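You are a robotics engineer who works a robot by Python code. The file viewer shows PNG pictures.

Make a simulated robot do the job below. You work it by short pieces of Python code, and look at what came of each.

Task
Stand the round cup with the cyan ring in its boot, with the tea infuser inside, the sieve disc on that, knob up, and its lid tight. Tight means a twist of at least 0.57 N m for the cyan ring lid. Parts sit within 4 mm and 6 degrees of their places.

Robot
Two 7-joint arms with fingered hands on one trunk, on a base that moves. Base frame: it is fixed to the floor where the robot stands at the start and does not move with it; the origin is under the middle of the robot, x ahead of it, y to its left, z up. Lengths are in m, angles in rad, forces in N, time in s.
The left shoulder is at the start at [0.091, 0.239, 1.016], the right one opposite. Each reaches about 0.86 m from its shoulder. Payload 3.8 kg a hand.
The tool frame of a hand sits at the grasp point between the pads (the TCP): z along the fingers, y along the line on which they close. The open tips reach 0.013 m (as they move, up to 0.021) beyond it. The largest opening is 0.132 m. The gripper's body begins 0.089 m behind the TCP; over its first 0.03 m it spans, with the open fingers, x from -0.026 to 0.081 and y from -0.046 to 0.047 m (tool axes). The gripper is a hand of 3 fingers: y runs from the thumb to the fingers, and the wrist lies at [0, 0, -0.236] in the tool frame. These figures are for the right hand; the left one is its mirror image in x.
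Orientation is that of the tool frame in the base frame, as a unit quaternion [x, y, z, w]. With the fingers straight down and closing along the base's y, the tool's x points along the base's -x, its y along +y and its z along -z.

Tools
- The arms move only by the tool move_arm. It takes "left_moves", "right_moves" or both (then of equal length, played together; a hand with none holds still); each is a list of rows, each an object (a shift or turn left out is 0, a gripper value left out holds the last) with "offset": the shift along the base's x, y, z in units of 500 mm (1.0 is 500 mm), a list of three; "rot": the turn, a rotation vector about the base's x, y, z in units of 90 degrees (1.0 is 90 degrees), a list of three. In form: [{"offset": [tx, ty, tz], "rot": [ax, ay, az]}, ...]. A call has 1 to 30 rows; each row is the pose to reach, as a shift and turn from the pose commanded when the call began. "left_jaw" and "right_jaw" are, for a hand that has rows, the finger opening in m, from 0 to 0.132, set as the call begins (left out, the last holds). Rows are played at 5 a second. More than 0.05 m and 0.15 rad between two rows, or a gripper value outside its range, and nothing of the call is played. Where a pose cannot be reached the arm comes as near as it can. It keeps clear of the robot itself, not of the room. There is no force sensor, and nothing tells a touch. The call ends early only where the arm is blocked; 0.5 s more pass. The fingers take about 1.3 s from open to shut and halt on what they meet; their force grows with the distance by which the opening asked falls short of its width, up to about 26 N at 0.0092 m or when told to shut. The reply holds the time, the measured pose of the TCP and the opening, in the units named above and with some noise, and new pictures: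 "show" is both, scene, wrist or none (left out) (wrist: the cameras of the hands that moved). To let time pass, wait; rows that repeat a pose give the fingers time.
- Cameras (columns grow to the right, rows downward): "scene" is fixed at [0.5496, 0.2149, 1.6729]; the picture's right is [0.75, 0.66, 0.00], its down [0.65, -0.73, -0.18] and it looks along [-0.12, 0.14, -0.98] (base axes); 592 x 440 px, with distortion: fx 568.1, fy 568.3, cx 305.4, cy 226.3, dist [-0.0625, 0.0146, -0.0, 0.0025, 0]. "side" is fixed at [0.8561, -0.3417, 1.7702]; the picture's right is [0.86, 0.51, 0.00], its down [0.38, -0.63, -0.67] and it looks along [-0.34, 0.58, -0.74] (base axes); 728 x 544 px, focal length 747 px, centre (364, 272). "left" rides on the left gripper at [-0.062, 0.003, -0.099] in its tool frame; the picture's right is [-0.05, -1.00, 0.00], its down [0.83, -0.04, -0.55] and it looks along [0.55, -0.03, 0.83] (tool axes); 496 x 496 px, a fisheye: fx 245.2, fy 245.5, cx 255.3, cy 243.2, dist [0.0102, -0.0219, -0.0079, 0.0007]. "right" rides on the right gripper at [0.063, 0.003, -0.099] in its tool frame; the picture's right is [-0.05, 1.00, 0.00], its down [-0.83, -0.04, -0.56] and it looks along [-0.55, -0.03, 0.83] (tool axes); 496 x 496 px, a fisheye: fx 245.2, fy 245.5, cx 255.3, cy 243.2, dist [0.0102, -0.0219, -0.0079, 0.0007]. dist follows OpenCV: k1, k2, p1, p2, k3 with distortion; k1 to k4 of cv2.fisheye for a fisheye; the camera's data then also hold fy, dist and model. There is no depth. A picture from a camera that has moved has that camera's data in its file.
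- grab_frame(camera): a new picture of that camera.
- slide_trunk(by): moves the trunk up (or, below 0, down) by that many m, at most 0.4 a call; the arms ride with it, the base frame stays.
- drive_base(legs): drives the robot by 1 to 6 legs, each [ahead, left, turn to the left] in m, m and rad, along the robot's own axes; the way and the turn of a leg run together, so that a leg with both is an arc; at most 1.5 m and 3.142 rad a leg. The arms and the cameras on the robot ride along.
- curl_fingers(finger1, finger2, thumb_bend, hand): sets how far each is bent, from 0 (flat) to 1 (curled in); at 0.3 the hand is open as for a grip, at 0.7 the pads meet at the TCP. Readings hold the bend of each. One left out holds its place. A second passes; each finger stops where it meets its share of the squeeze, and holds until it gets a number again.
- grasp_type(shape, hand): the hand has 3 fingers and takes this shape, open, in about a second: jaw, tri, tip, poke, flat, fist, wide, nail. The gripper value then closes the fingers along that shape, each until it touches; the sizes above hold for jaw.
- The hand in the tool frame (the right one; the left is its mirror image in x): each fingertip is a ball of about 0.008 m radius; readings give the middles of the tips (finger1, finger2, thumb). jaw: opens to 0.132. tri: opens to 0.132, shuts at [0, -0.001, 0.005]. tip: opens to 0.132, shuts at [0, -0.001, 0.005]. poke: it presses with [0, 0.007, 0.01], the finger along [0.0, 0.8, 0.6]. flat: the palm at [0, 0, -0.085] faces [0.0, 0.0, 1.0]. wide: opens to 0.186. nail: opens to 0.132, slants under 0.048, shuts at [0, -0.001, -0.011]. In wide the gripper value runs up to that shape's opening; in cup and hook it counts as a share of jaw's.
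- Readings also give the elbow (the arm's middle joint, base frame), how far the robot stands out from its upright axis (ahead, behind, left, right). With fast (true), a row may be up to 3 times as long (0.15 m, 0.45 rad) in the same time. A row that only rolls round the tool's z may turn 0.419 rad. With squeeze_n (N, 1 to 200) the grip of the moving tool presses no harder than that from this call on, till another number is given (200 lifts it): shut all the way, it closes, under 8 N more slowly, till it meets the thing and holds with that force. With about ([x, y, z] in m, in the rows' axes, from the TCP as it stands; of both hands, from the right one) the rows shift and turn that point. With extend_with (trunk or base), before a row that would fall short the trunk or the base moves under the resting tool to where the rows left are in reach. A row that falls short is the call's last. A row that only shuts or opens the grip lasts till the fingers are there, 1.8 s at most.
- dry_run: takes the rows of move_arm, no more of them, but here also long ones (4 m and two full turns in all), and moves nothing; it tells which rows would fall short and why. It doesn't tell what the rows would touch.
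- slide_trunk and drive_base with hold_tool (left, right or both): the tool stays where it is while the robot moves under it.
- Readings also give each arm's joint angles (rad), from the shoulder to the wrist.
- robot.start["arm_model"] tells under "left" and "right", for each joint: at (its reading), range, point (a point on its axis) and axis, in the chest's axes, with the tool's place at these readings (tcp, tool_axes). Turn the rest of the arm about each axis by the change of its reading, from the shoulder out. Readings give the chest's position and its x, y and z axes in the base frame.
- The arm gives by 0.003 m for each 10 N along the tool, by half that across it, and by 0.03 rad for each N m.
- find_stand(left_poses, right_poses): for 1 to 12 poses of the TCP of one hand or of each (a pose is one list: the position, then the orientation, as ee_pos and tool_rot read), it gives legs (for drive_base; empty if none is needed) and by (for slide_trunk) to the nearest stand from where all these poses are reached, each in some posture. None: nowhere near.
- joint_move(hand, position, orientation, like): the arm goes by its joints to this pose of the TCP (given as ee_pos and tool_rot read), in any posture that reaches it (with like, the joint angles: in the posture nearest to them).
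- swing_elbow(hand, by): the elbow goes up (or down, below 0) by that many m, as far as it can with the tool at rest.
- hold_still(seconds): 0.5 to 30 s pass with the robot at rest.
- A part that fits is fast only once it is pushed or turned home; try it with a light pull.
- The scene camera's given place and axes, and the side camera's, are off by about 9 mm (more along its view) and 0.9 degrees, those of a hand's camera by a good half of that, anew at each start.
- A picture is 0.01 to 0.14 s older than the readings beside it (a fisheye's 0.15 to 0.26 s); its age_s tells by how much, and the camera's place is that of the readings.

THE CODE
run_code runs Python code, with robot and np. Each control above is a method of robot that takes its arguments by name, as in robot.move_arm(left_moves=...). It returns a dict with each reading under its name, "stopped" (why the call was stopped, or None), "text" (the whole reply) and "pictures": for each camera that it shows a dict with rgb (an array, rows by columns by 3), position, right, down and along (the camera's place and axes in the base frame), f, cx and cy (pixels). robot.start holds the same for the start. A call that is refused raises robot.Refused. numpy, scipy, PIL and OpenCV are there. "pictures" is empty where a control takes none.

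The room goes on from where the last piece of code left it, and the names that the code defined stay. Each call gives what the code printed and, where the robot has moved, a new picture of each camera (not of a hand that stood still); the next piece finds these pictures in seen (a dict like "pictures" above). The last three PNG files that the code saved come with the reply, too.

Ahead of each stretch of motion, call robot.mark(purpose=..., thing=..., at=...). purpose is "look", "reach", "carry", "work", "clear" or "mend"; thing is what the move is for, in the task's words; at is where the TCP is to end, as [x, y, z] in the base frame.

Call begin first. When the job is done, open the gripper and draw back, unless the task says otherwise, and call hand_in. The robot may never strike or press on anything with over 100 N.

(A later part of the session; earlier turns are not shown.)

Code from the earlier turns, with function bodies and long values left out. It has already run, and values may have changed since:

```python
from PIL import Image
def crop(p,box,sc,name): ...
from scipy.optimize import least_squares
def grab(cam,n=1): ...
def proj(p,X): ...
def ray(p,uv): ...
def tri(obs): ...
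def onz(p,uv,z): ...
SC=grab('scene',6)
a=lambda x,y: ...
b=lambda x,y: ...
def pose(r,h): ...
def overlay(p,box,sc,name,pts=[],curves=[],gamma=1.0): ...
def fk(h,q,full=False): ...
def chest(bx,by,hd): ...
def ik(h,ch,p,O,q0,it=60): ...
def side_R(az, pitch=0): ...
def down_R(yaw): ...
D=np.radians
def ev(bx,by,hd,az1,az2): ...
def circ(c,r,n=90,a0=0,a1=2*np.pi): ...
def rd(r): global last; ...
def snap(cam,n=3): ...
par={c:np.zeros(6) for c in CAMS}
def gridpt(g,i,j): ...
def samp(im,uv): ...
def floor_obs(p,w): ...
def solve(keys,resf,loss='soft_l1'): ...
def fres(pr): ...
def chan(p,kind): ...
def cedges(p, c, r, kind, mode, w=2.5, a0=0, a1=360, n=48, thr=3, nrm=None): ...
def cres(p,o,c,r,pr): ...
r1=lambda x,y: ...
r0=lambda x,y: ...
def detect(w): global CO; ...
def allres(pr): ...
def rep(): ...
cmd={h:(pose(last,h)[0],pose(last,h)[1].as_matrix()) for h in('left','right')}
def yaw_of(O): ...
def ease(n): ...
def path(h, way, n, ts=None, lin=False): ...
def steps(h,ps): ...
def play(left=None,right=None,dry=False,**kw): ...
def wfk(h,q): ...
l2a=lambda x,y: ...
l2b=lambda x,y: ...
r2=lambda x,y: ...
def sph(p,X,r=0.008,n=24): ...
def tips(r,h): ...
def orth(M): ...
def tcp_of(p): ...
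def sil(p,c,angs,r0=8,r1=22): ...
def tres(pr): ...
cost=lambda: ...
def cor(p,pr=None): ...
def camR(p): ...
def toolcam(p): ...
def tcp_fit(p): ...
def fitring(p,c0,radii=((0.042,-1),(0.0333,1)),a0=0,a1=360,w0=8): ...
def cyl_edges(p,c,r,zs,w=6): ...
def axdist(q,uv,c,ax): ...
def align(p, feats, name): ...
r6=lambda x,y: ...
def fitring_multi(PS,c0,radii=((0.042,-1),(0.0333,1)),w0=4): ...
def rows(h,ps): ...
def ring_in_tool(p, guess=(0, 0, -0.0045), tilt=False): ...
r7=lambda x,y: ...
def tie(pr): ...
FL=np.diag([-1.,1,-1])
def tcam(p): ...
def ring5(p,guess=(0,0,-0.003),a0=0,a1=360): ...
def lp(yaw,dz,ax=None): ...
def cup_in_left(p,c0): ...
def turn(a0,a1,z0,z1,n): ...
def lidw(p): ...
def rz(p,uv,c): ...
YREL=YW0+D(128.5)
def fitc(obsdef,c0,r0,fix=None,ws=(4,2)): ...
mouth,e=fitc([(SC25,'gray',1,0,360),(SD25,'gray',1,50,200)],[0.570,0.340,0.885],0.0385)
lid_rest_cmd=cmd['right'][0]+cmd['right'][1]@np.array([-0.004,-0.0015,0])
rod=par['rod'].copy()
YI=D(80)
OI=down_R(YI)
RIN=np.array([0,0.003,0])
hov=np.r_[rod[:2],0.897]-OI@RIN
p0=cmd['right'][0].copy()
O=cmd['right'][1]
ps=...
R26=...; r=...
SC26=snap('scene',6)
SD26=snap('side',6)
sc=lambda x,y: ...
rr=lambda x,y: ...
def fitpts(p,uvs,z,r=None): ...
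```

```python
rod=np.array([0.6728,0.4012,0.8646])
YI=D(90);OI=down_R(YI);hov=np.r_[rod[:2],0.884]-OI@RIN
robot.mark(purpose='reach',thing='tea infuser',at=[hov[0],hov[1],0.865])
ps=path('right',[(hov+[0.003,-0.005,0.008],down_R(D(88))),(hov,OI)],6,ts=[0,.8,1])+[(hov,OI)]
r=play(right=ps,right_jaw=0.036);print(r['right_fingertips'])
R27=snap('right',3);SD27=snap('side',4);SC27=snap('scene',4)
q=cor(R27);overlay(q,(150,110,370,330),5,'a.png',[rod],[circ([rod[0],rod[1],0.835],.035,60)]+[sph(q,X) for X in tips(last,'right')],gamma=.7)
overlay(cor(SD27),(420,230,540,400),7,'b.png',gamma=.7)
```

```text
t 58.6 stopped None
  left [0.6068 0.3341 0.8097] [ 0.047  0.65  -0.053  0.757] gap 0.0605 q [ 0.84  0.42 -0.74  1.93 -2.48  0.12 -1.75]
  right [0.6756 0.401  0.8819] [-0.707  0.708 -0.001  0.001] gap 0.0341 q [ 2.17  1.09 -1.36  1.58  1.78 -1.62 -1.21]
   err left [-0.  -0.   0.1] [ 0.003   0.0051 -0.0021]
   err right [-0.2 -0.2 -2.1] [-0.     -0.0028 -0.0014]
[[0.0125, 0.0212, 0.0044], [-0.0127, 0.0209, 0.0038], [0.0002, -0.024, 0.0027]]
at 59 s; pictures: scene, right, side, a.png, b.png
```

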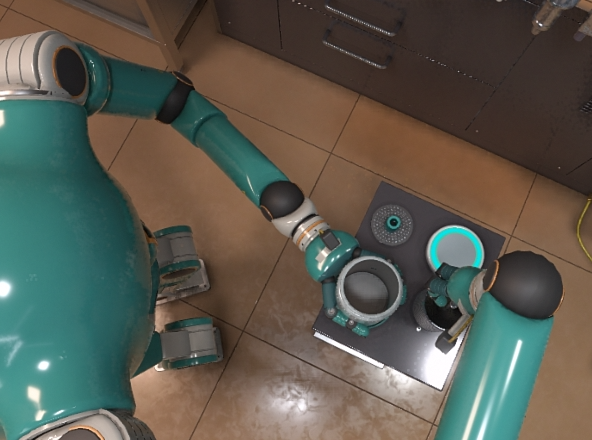

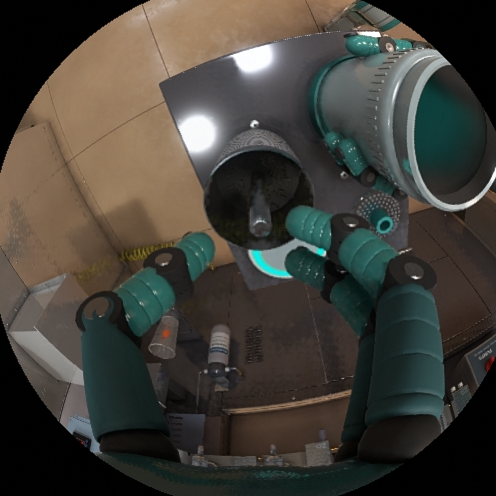

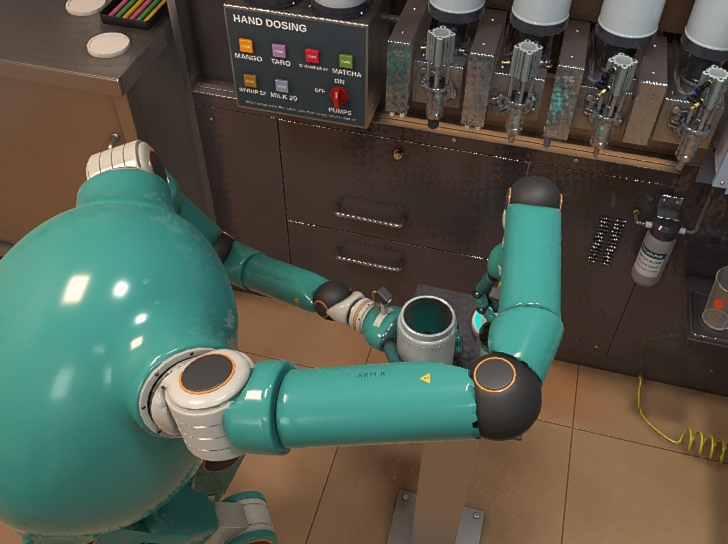

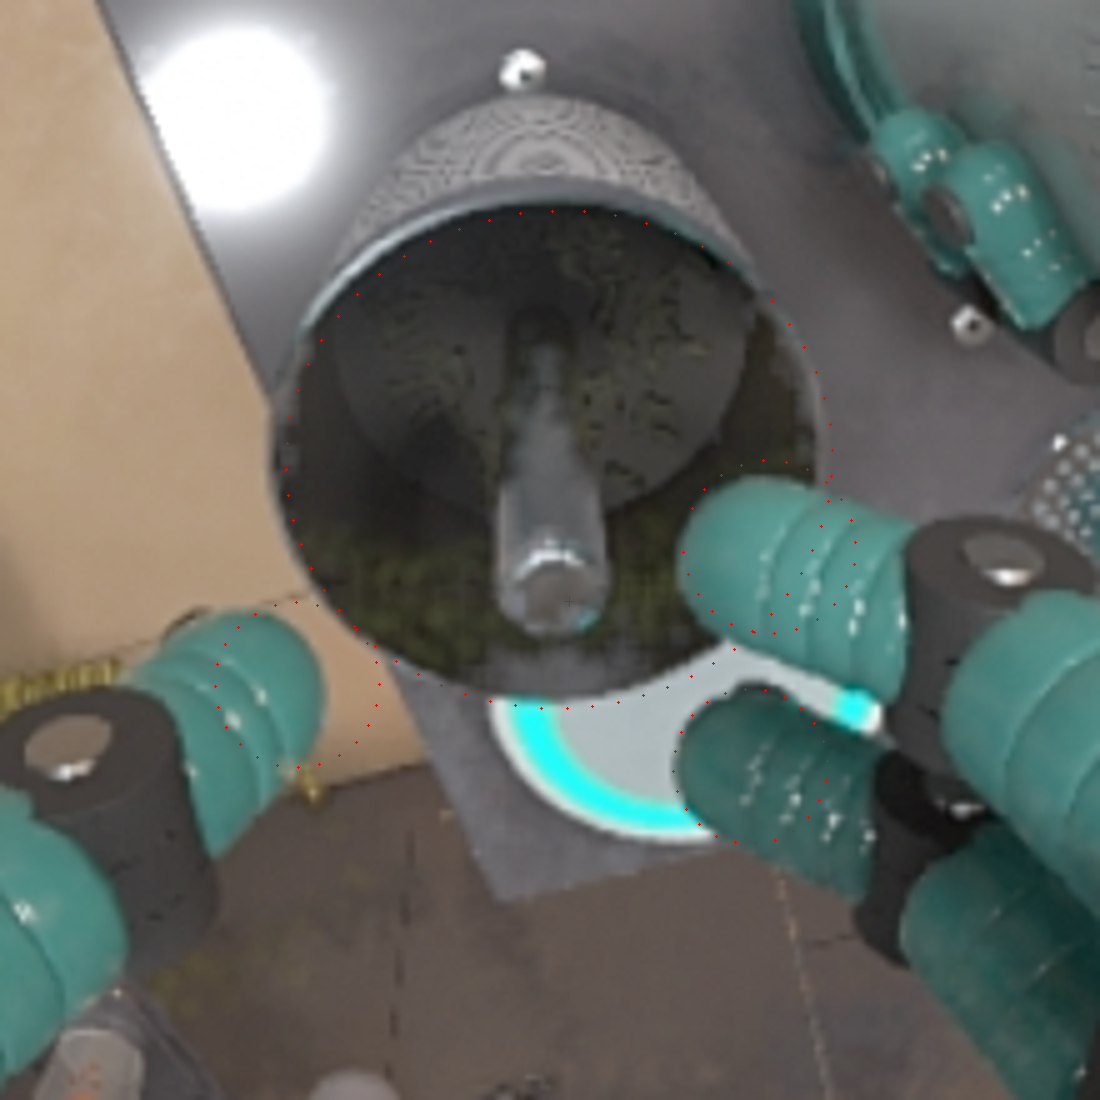

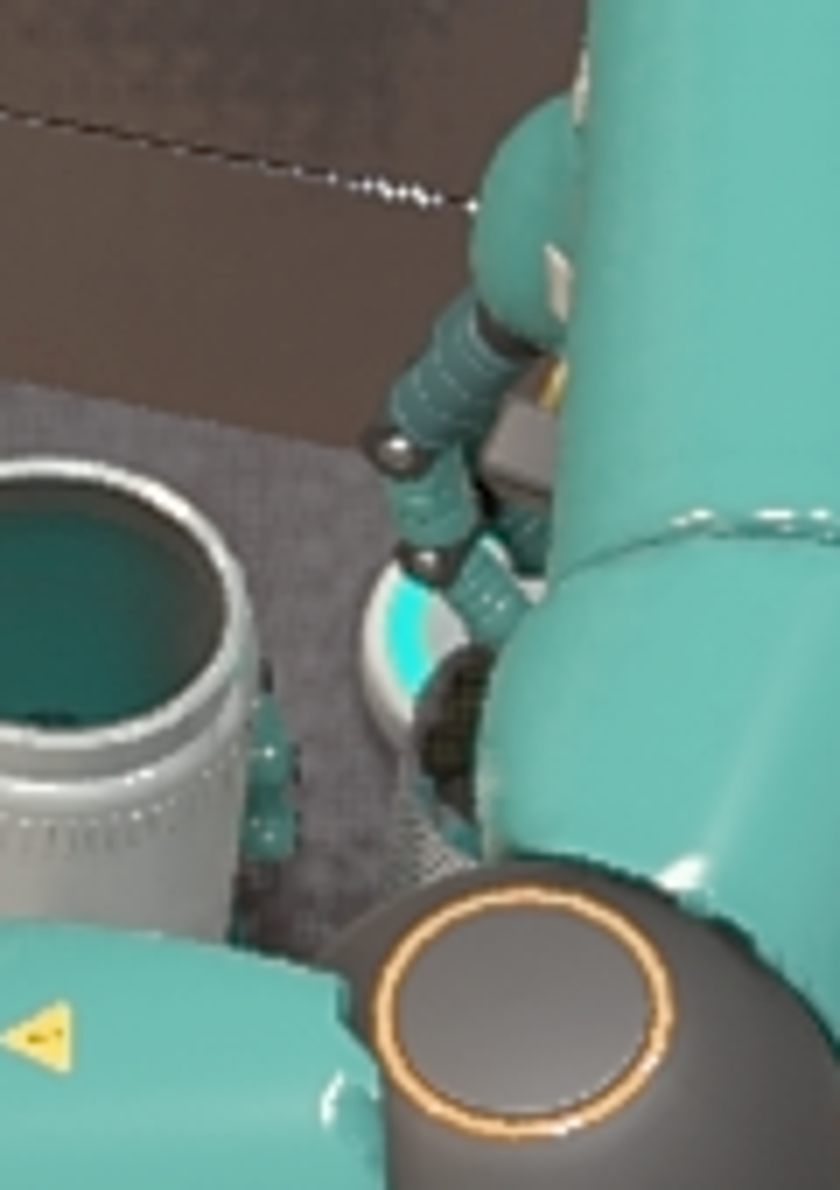

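```python
T27=tcam(R27)
x,e=fitc([(T27,'gray',0,-100,100)],[0,0.002,-0.048],0.035,ws=(4,2),fix=[3]);print(x,e)
r27=lambda x,y:np.array((150+x/5-.5,110+y/5-.5))
UV=[r27(*u) for u in((276,450),(305,328),(400,238),(545,200),(700,238),(800,345),(822,440),(690,660),(550,697),(420,668),(320,595))]
def rimfit(T,UV,r_=0.035,z0=-0.048):
    q=cor(T)
    s=least_squares(lambda x:np.linalg.norm(onz(q,UV,x[2])[:,:2]-x[:2],axis=1)-r_,[0,0,z0],x_scale=.001);return FL@s.x,np.abs(s.fun).max()
c_,e=rimfit(T27,UV);print('rim in tool',c_.round(4),e)
rt=FL@onz(cor(T27),r27(552,596),-c_[2]+0.0296)[0];print('rod top in tool',rt.round(4))
print('rod width',np.linalg.norm(np.diff(onz(cor(T27),[r27(497,575),r27(610,575)],-c_[2]+0.026),axis=0)))
```

```text
[ 0.00025864  0.00218303 -0.0492135   0.035     ] 0.32
rim in tool [0.0009 0.0026 0.0485] 0.0005571787039602427
rod top in tool [-0.0003  0.0024  0.0189]
rod width 0.01222627734595358
at 59 s; pictures: none, as the robot has not moved
```

```python
gi=hov+[0,0,-0.020]
robot.mark(purpose='reach',thing='tea infuser',at=gi.tolist())
r=play(right=path('right',[(gi,OI)],4))
r=play(right=[cmd['right']],right_jaw=0.0,squeeze_n=12);print(r['right_fingertips'],r['right_bend'])
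R28=snap('right',3);SD28=snap('side',4);SC28=snap('scene',4)
q=cor(R28);overlay(q,(150,110,370,330),5,'a.png',[],[sph(q,X) for X in tips(last,'right')],gamma=.7)
overlay(cor(SD28),(420,230,540,400),7,'b.png',gamma=.7)
```

```text
t 59.7 stopped None
  left [0.6068 0.3341 0.8097] [ 0.046  0.649 -0.053  0.758] gap 0.0605 q [ 0.84  0.42 -0.74  1.93 -2.48  0.12 -1.75]
  right [0.6766 0.3999 0.8628] [-0.707  0.708 -0.001  0.001] gap 0.0357 q [ 2.14  1.09 -1.36  1.6   1.75 -1.59 -1.2 ]
   err left [-0.  -0.   0.1] [ 0.0013  0.0024 -0.0008]
   err right [ 0.8 -1.3 -1.2] [-0.     -0.0028 -0.0014]
t 61.6 stopped None
  left [0.6069 0.3341 0.8097] [ 0.046  0.65  -0.053  0.757] gap 0.0605 q [ 0.84  0.42 -0.74  1.93 -2.48  0.12 -1.75]
  right [0.6767 0.3998 0.8626] [-0.707  0.708 -0.001  0.001] gap 0.0012 q [ 2.14  1.09 -1.36  1.6   1.75 -1.59 -1.2 ]
   err left [ 0.1 -0.   0.1] [ 0.0015  0.0052 -0.0008]
   err right [ 0.9 -1.4 -1.4] [-0.     -0.0028 -0.0014]
[[0.0119, 0.0058, 0.0036], [-0.0116, 0.0091, 0.0054], [0.0005, -0.0062, 0.0029]] [0.71, 0.7, 0.71]
at 62 s; pictures: scene, right, side, a.png, b.png
```

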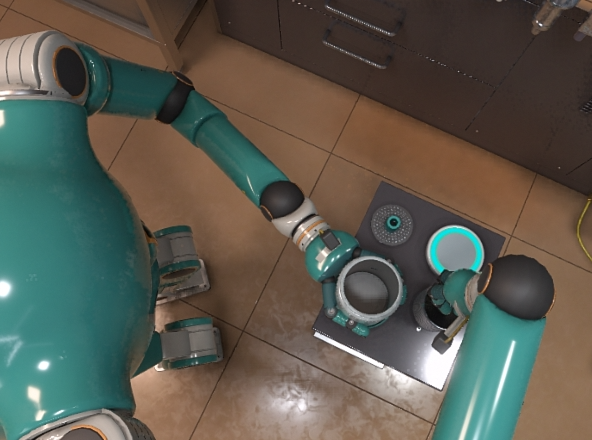

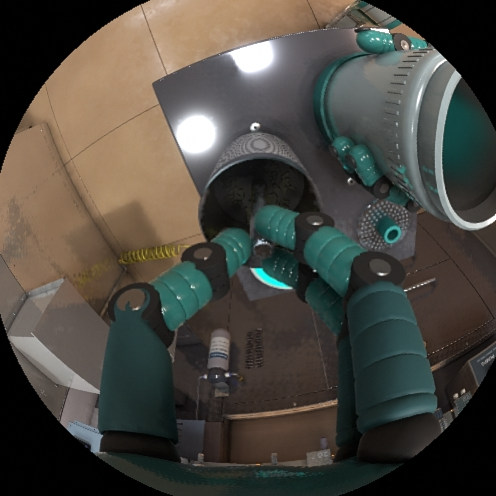

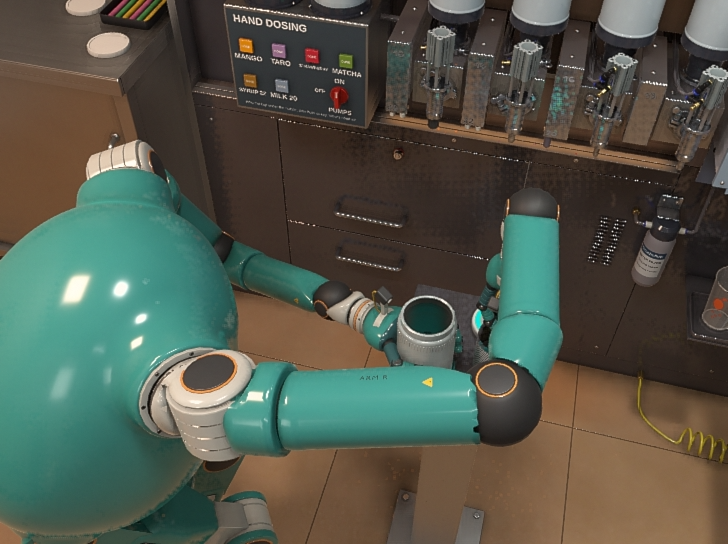

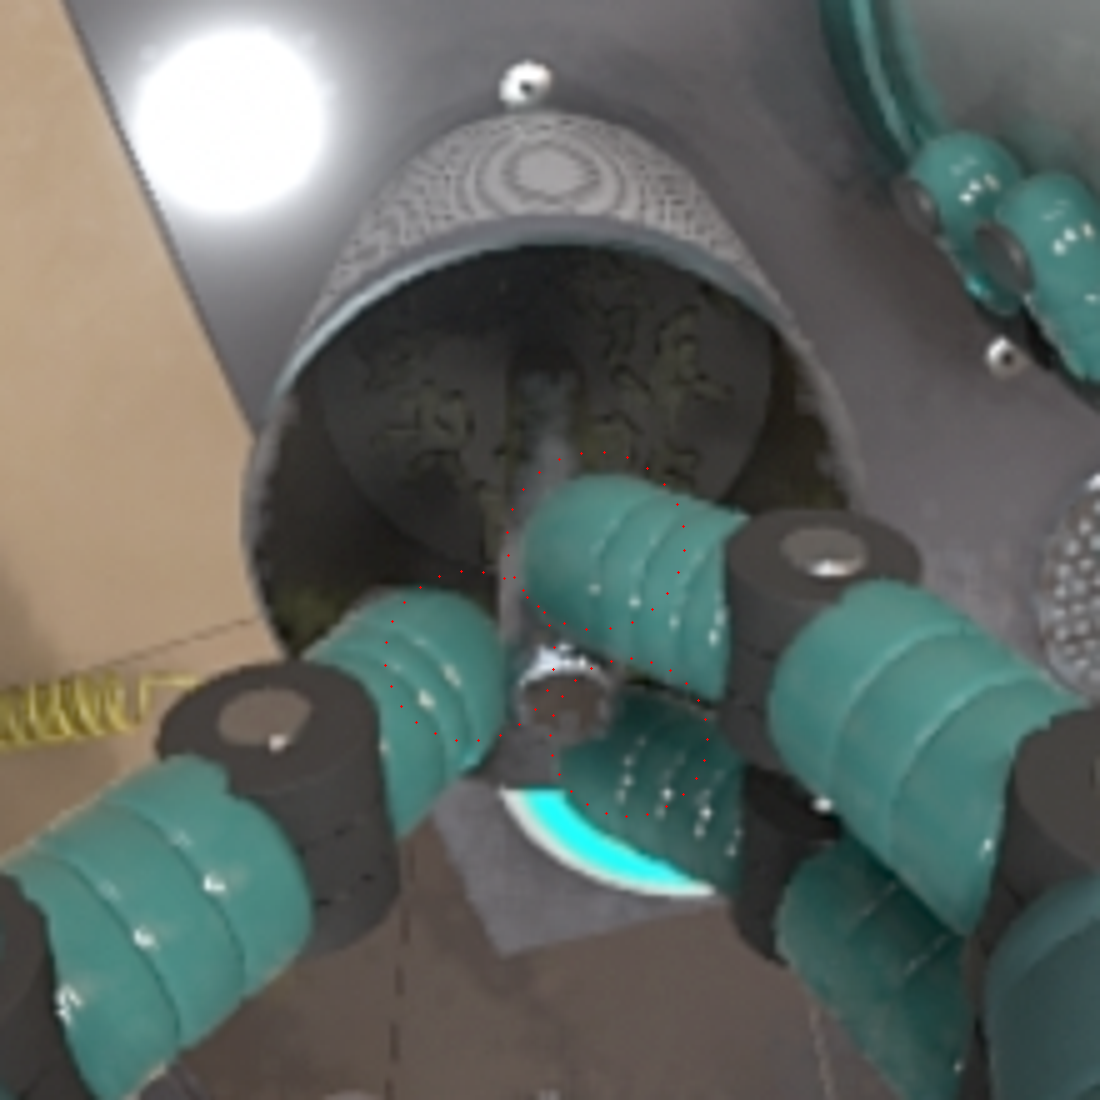

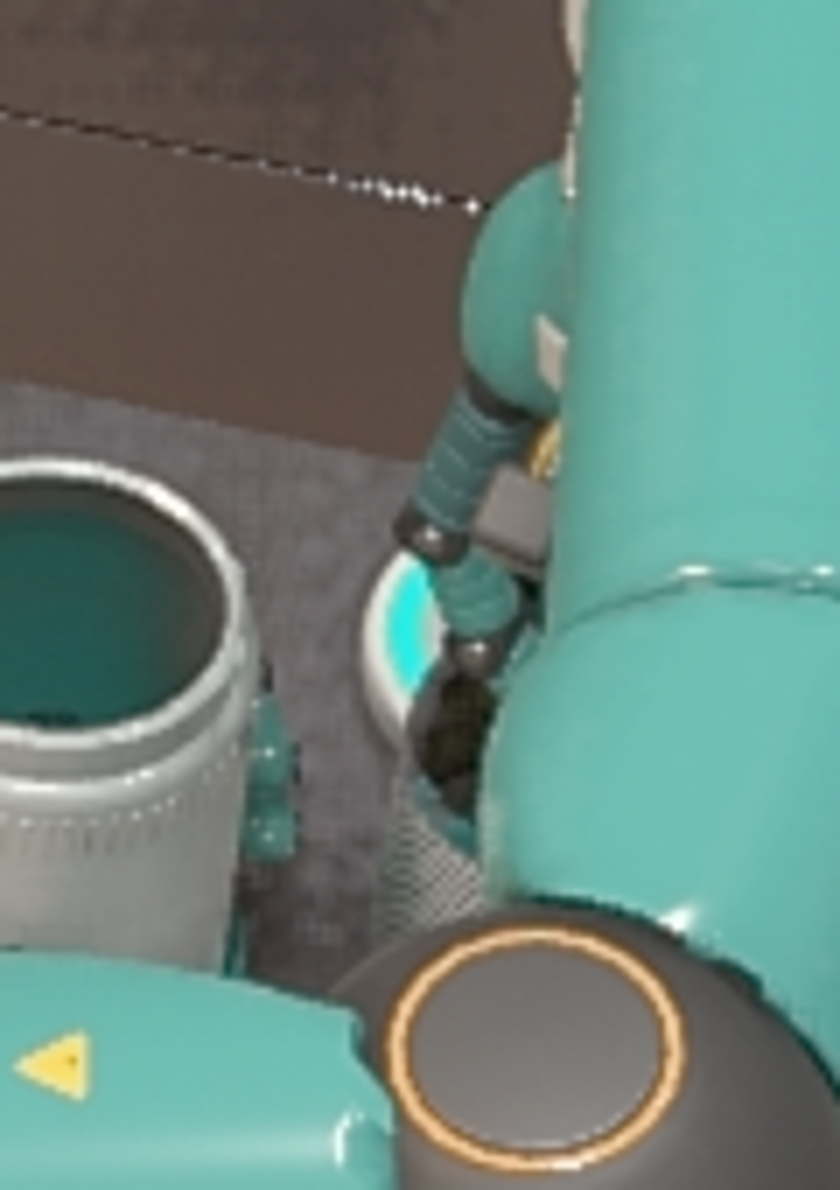

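```python
robot.mark(purpose='carry',thing='tea infuser',at=[0.571,0.340,0.877])
r=play(right=[(gi+[0,0,z],OI) for z in(0.003,0.009,0.016,0.022)]);print(r['right_fingertips'],r['right_bend'])
R29=snap('right',3)
Image.fromarray(np.hstack([R28['rgb'][110:300,170:350],R29['rgb'][110:300,170:350]])).resize((360*4,190*4),Image.BICUBIC).save('a.png')
```

```text
t 62.8 stopped None
  left [0.6069 0.3341 0.8097] [ 0.046  0.65  -0.053  0.757] gap 0.0605 q [ 0.84  0.42 -0.74  1.93 -2.48  0.12 -1.75]
  right [0.6752 0.3995 0.8868] [-0.707  0.708 -0.001  0.001] gap 0.0 q [ 2.18  1.09 -1.36  1.58  1.78 -1.62 -1.21]
   err left [ 0.1 -0.   0.1] [ 0.0015  0.0052 -0.0008]
   err right [-0.6 -1.7  0.8] [-0.     -0.0028 -0.0014]
[[0.0116, 0.0031, 0.0036], [-0.0121, 0.0055, 0.0028], [0.0001, -0.004, 0.002]] [0.72, 0.71, 0.71]
at 63 s; pictures: scene, right, side, a.png
```

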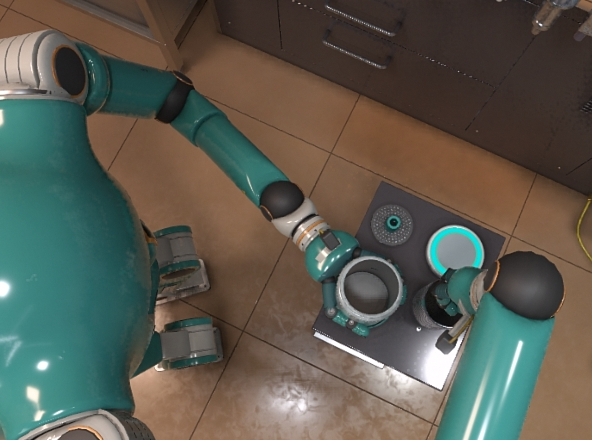

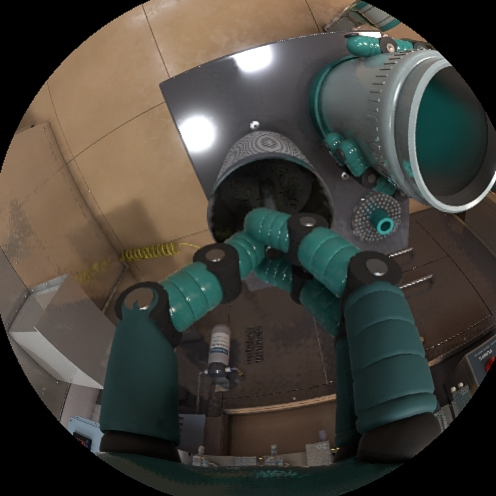

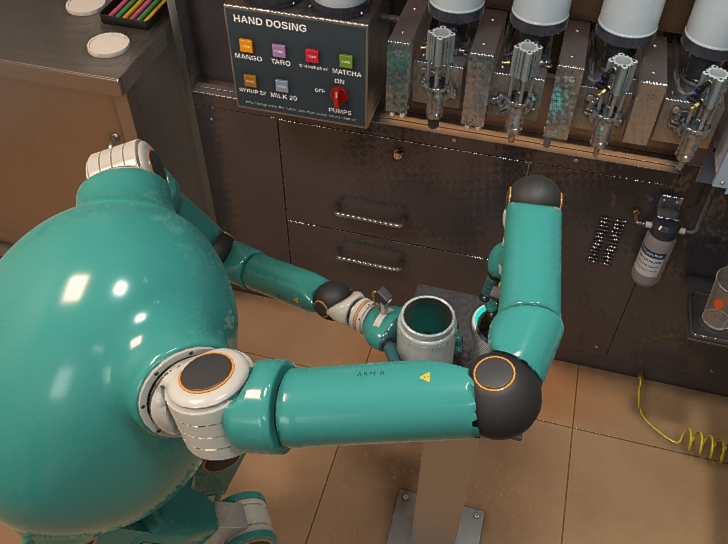

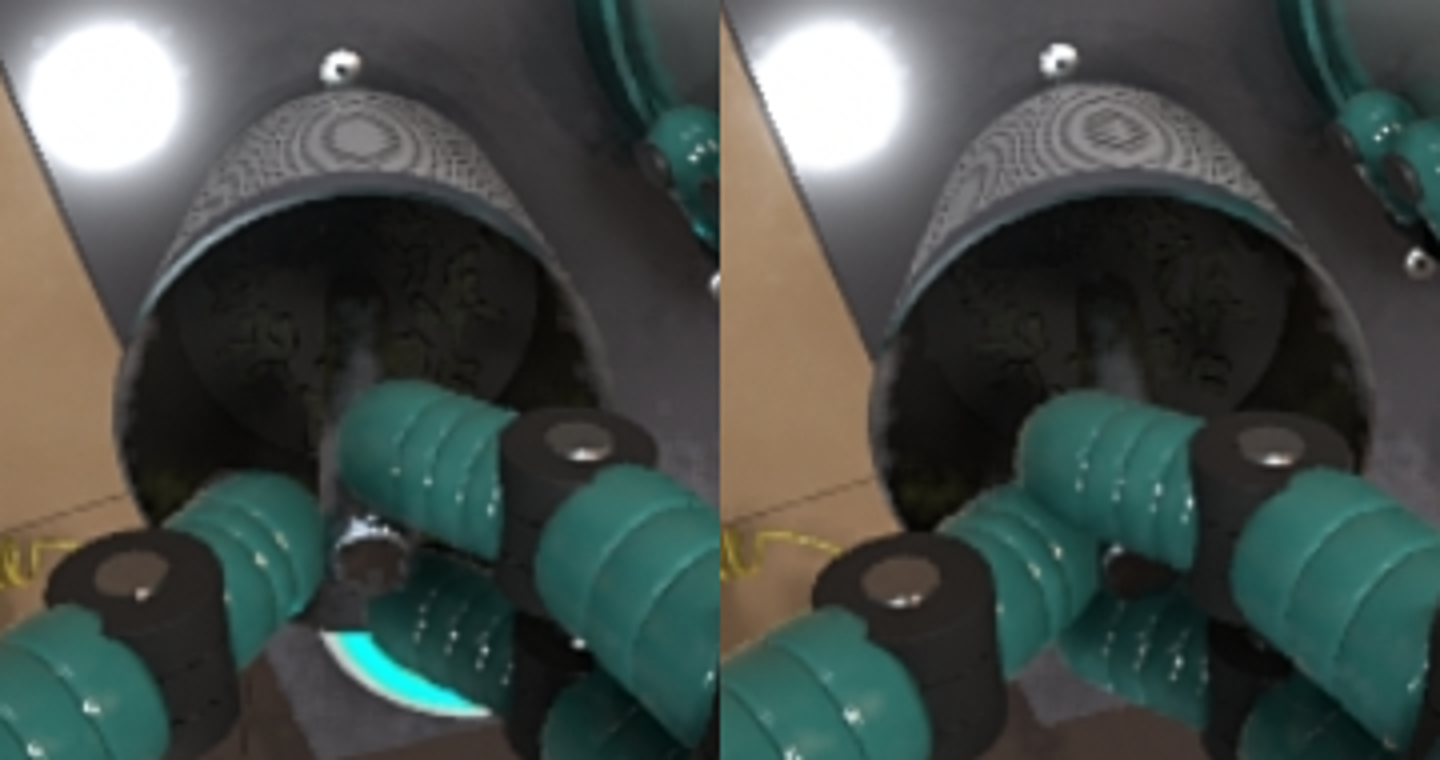

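```python
robot.mark(purpose='mend',thing='tea infuser',at=gi.tolist())
r=play(right=[(gi+[0,0,z],OI) for z in(0.016,0.009,0.003,0.0)])
r=rd(robot.curl_fingers(finger1=0.55,thumb_bend=0.58,hand='right'));print(r['right_fingertips'],r['right_bend'])
R30=snap('right',3)
Image.fromarray(np.hstack([R28['rgb'][110:300,170:350],R30['rgb'][110:300,170:350]])).resize((360*4,190*4),Image.BICUBIC).save('a.png')
```

```text
t 64.1 stopped None
  left [0.6069 0.3341 0.8097] [ 0.046  0.649 -0.053  0.757] gap 0.0596 q [ 0.84  0.42 -0.74  1.93 -2.48  0.12 -1.75]
  right [0.6765 0.4009 0.8641] [-0.707  0.708 -0.001  0.001] gap 0.0 q [ 2.14  1.09 -1.37  1.6   1.75 -1.59 -1.2 ]
   err left [ 0.1 -0.   0.1] [ 0.0014  0.0037 -0.0009]
   err right [ 0.7 -0.3  0.1] [-0.     -0.0028 -0.0014]
t 65.2 stopped None
  left [0.6069 0.334  0.8097] [ 0.046  0.649 -0.053  0.757] gap 0.0596 q [ 0.84  0.42 -0.74  1.93 -2.48  0.11 -1.75]
  right [0.6765 0.401  0.8642] [-0.707  0.708 -0.001  0.001] gap 0.0265 q [ 2.14  1.09 -1.37  1.6   1.75 -1.59 -1.2 ]
[[0.0126, 0.0157, 0.004], [-0.0121, 0.0055, 0.0028], [0.0, -0.0235, 0.0038]] [0.65, 0.71, 0.61]
at 65 s; pictures: scene, right, side, a.png
```

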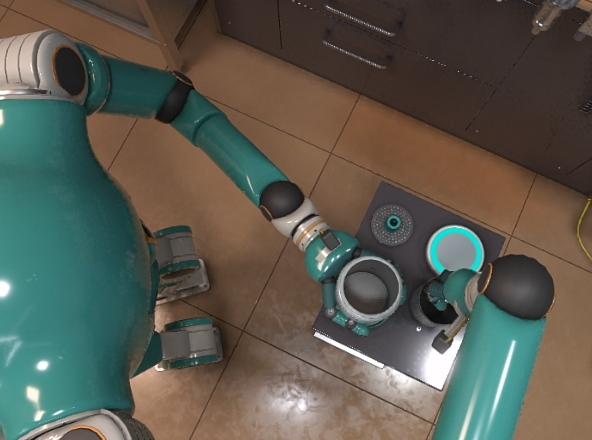

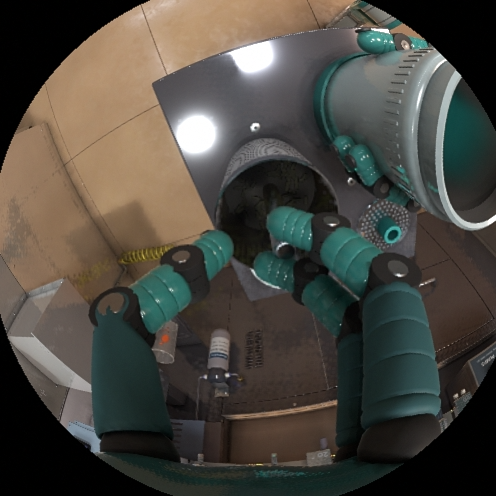

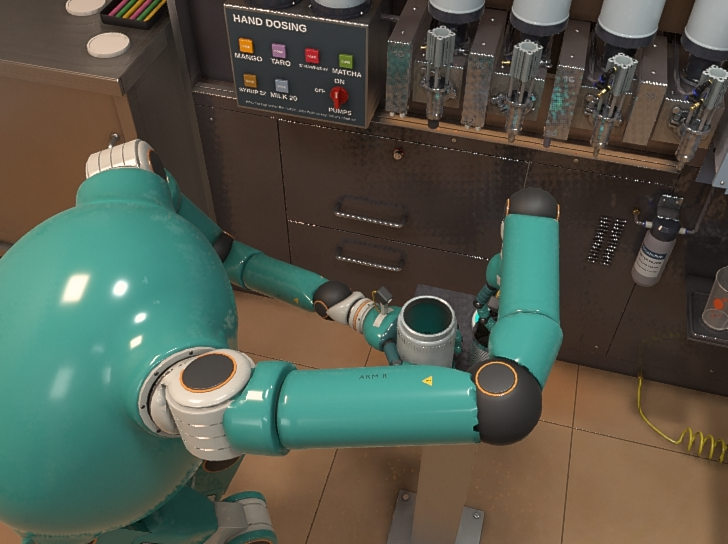

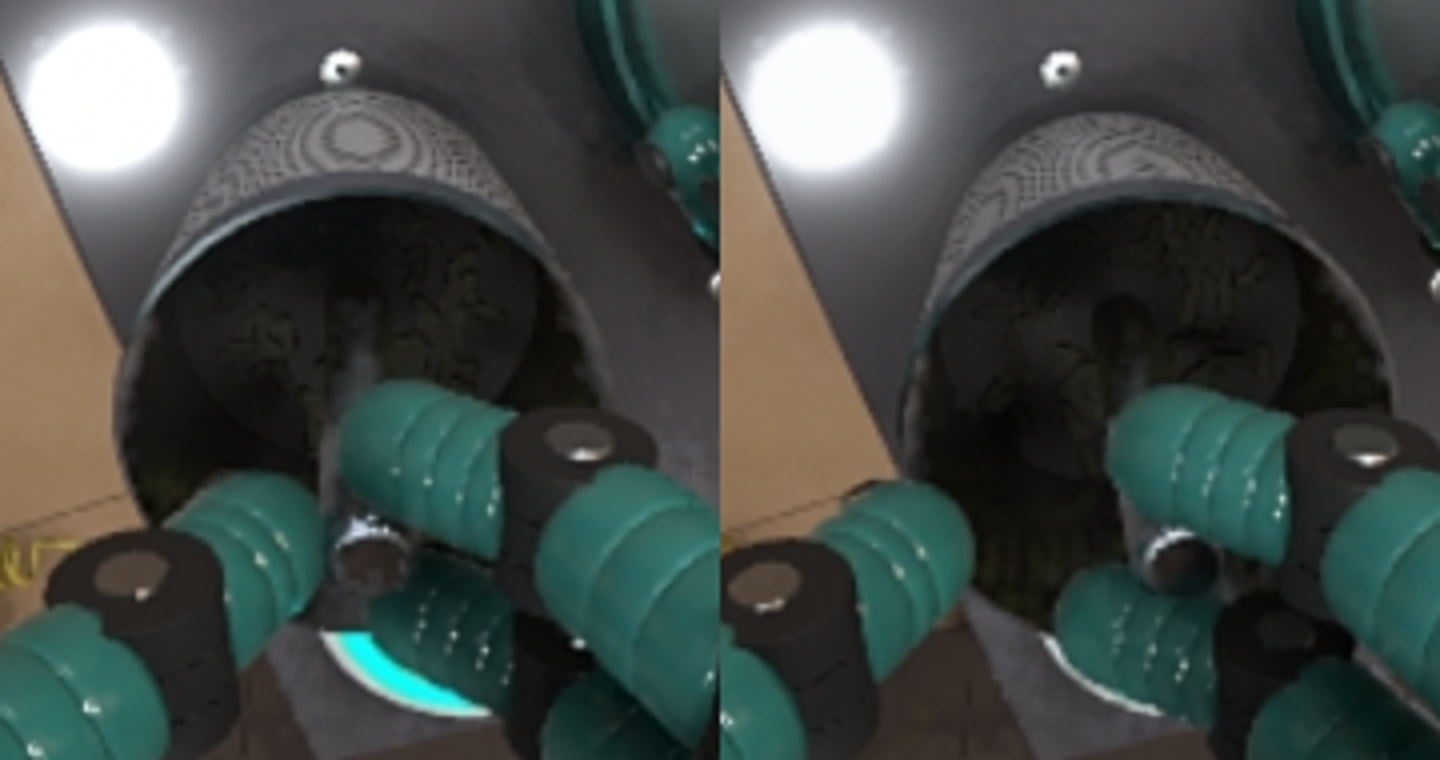

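```python
r=rd(robot.curl_fingers(finger1=0.48,hand='right'));print(r['right_fingertips'],r['right_bend'])
R31=snap('right',3)
Image.fromarray(np.hstack([R30['rgb'][110:300,170:370],R31['rgb'][110:300,170:370]])).resize((400*4,190*4),Image.BICUBIC).save('a.png')
```

```text
t 66.5 stopped None
  left [0.6069 0.3341 0.8097] [ 0.046  0.65  -0.053  0.757] gap 0.0596 q [ 0.84  0.42 -0.74  1.93 -2.48  0.12 -1.75]
  right [0.6765 0.401  0.8641] [-0.707  0.708 -0.001  0.001] gap 0.0495 q [ 2.14  1.09 -1.37  1.6   1.76 -1.59 -1.2 ]
[[0.0124, 0.0368, 0.0061], [-0.0121, 0.0055, 0.0028], [0.0002, -0.0278, 0.0049]] [0.52, 0.72, 0.59]
at 66 s; pictures: scene, right, side, a.png
```

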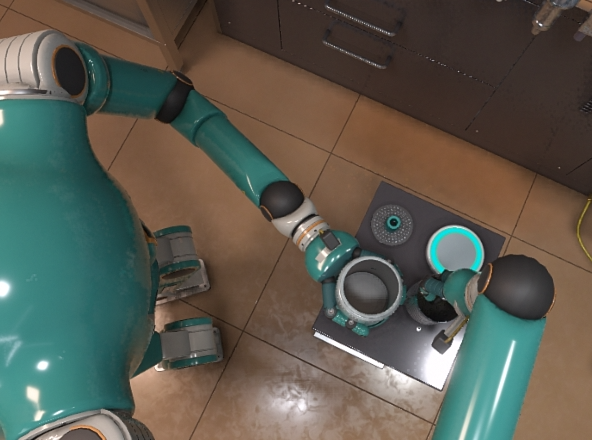

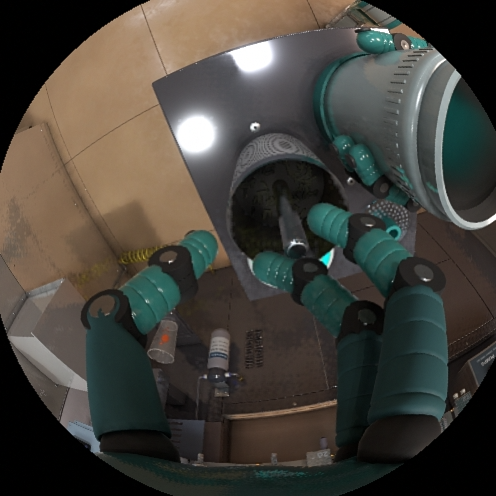

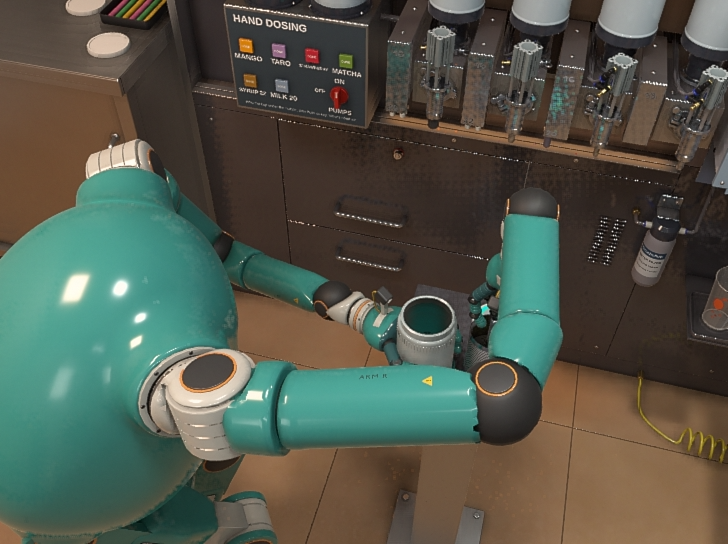

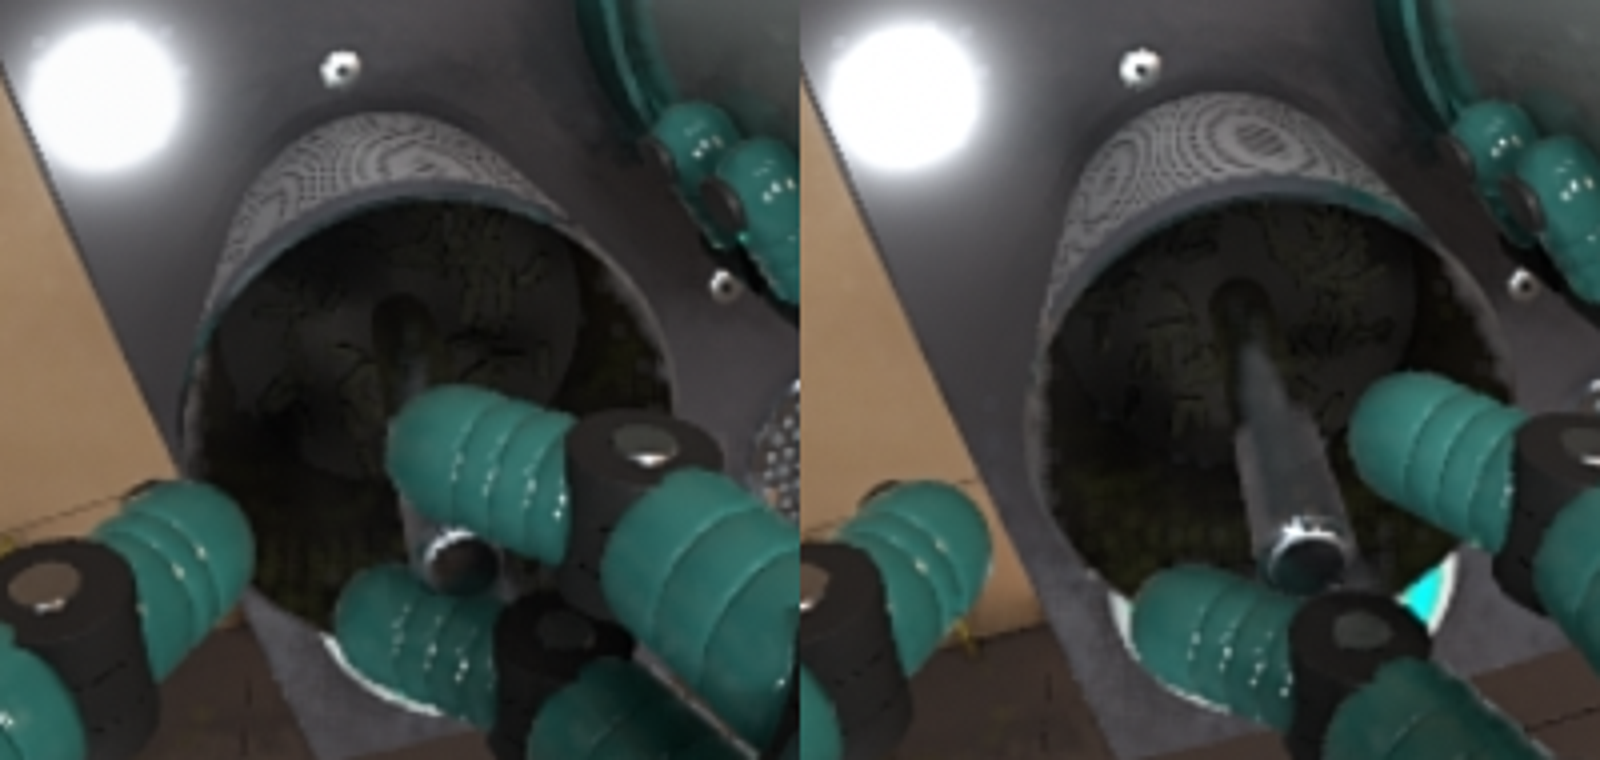

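```python
rod=np.array([0.657,0.401,0.8646])
up=np.array([rod[0]+0.003,rod[1]+0.002,0.903])
robot.mark(purpose='mend',thing='tea infuser',at=up.tolist())
r=play(right=path('right',[(gi+[0,0.002,0.015],OI),(up,OI)],5))
r=rd(robot.grasp_type(shape='tip',hand='right'));print(r['right_fingertips'],r['right_bend'],r['right_shape'])
R32=snap('right',3);SC32=snap('scene',4)
```

```text
t 68.0 stopped None
  left [0.6069 0.334  0.8097] [ 0.045  0.65  -0.052  0.757] gap 0.0596 q [ 0.84  0.42 -0.74  1.93 -2.48  0.11 -1.75]
  right [0.6595 0.4039 0.9041] [-0.707  0.708 -0.001  0.001] gap 0.0605 q [ 2.2   1.07 -1.33  1.59  1.8  -1.66 -1.17]
   err left [ 0.1 -0.1  0.1] [0.0013 0.0052 0.002 ]
   err right [-0.5  0.9  1.1] [-0.     -0.0028 -0.0014]
t 68.9 stopped None
  left [0.6069 0.3341 0.8097] [ 0.045  0.649 -0.052  0.757] gap 0.0596 q [ 0.84  0.42 -0.74  1.93 -2.48  0.12 -1.75]
  right [0.6597 0.404  0.9036] [-0.707  0.708 -0.001  0.001] gap 0.1306 q [ 2.2   1.07 -1.33  1.59  1.8  -1.66 -1.17]
[[0.0118, 0.0728, 0.0048], [-0.012, 0.071, 0.0066], [-0.0001, -0.0741, 0.0052]] [0.31, 0.32, 0.32] tip
at 69 s; pictures: scene, right, side
```

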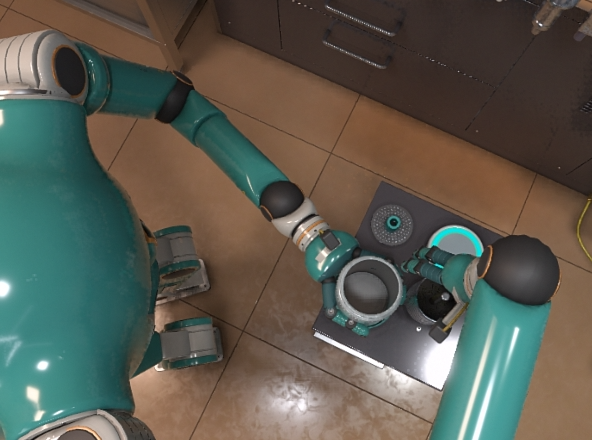

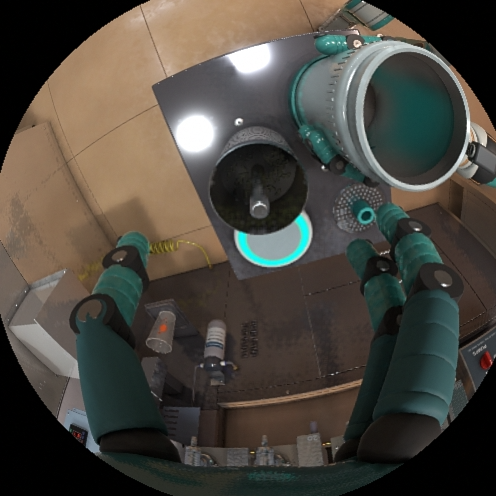

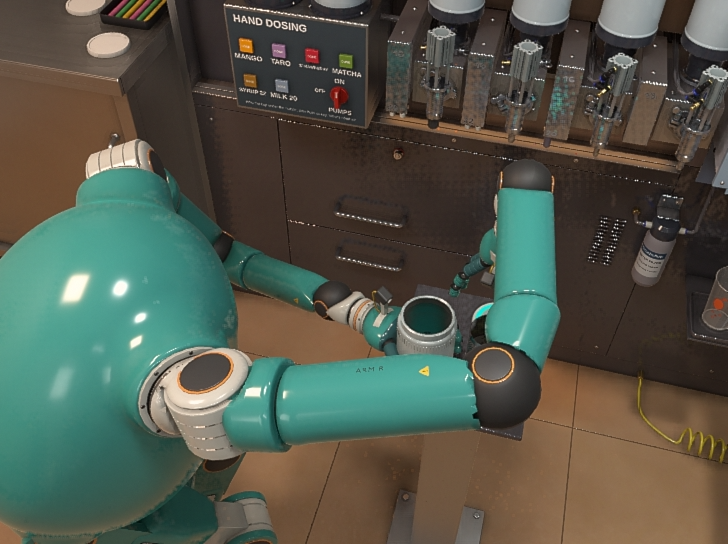

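```python
def onx(T,uv,x):
    q=cor(T);d=ray(q,uv)[0];s_=(-x-q['position'][0])/d[0];return (FL@(q['position']+s_*d)).round(4)
T28=tcam(R28)
print('shut: f k2',onx(T28,r27(825,551),0.021),'thumb k2',onx(T28,r27(265,717),0.009),'f k1',onx(T28,(378,267),0.022),'th k1',onx(T28,(134,300),0.0105))
print('0.036: f k2',onx(T28,r27(1003,560),0.021),'thumb k2',onx(T28,r27(68,745),0.009),'f k1',onx(T28,(412,269),0.022),'th k1',onx(T28,(101,310),0.0105))
print('open: f k2',onx(T28,(1263/3-.5,681/3-.5),0.021),'k1',onx(T28,(1331/3-.5,836/3-.5),0.022),'th',onx(T28,(293/3-.5,783/3-.5),0.009))
print('knuckle dia',np.linalg.norm(onx(T28,r27(728,555),0.021)-onx(T28,r27(920,555),0.021)))
T32=tcam(R32);overlay(R32,(190,110,340,260),7,'a.png',gamma=.6)
x,e=fitc([(T32,'gray',0,0,360)],[0,0.002,-0.068],0.035,ws=(5,2),fix=[3]);print(FL@x[:3],e)
```

```text
shut: f k2 [ 0.021   0.0232 -0.0121] thumb k2 [ 0.009  -0.0211 -0.0144] f k1 [ 0.022   0.0361 -0.0431] th k1 [ 0.0105 -0.0403 -0.0424]
0.036: f k2 [ 0.021   0.0372 -0.0142] thumb k2 [ 0.009  -0.0374 -0.0175] f k1 [ 0.022   0.0474 -0.0454] th k1 [ 0.0105 -0.0518 -0.0479]
open: f k2 [ 0.021   0.0688 -0.0189] k1 [ 0.022   0.0571 -0.0511] th [ 0.009  -0.0715 -0.0181]
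knuckle dia 0.015016324450410626
[0.00050364 0.00247032 0.0696144 ] 0.26
at 69 s; pictures: a.png
```

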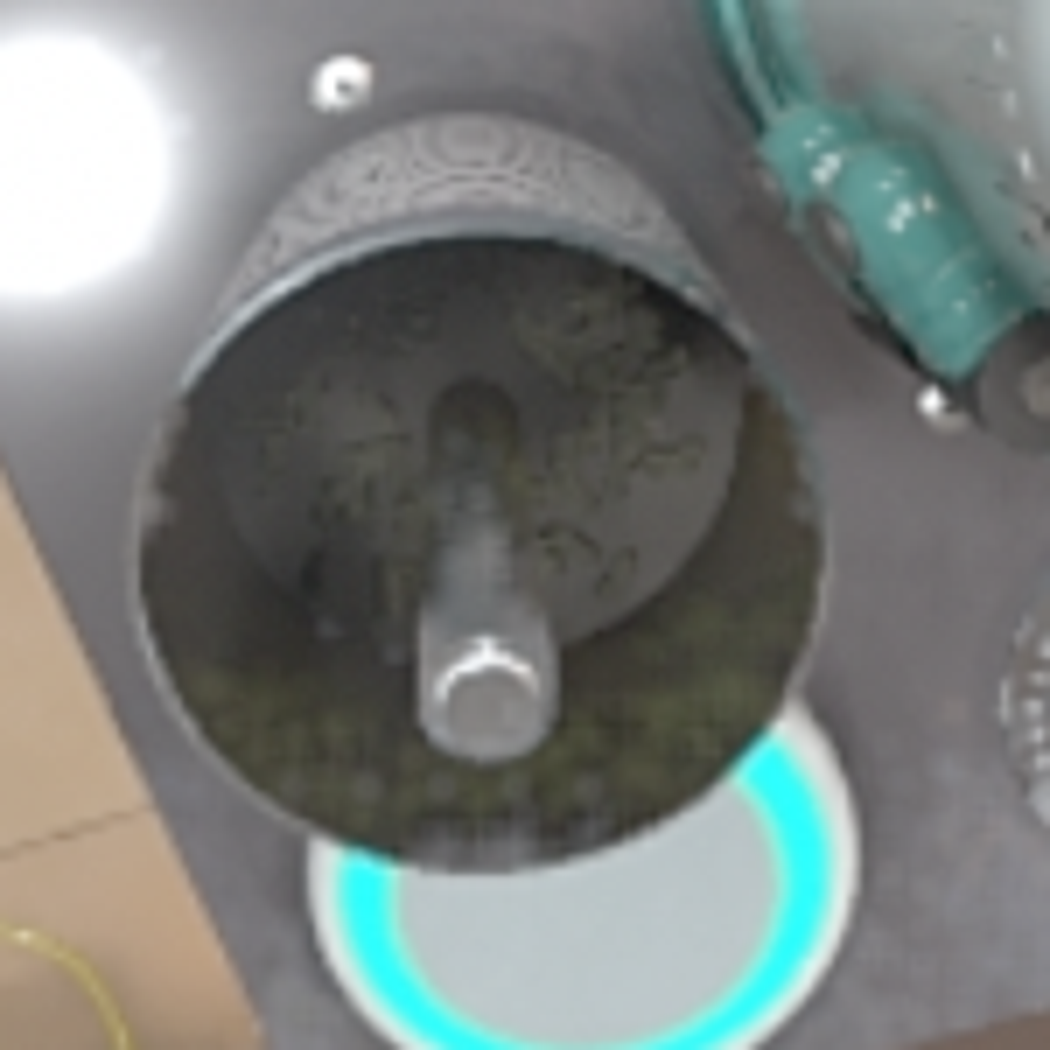

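```python
gi=cmd['right'][0]+[0,0,-0.043]
robot.mark(purpose='reach',thing='tea infuser',at=gi.tolist())
p0=cmd['right'][0].copy()
r=play(right=[(p0+[0,0,-z],OI) for z in(0.001,0.004,0.010,0.018,0.027,0.035,0.040,0.043)],right_jaw=0.024,squeeze_n=5);print(r['right_fingertips'],r['right_bend'])
R33=snap('right',3)
overlay(R33,(150,110,370,330),5,'a.png',gamma=.7)
```

```text
t 71.0 stopped None
  left [0.6068 0.3341 0.8097] [ 0.046  0.65  -0.053  0.757] gap 0.0596 q [ 0.84  0.42 -0.75  1.92 -2.49  0.11 -1.74]
  right [0.6604 0.4034 0.8601] [-0.707  0.708 -0.001  0.001] gap 0.0297 q [ 2.14  1.07 -1.38  1.63  1.75 -1.57 -1.16]
   err left [-0.  -0.   0.1] [ 0.0015  0.0052 -0.0008]
   err right [0.4 0.4 0.1] [-0.     -0.0028 -0.0014]
[[0.0121, 0.0198, 0.0048], [-0.0112, 0.0197, 0.0045], [0.0001, -0.0262, 0.004]] [0.63, 0.63, 0.6]
at 71 s; pictures: scene, right, side, a.png
```

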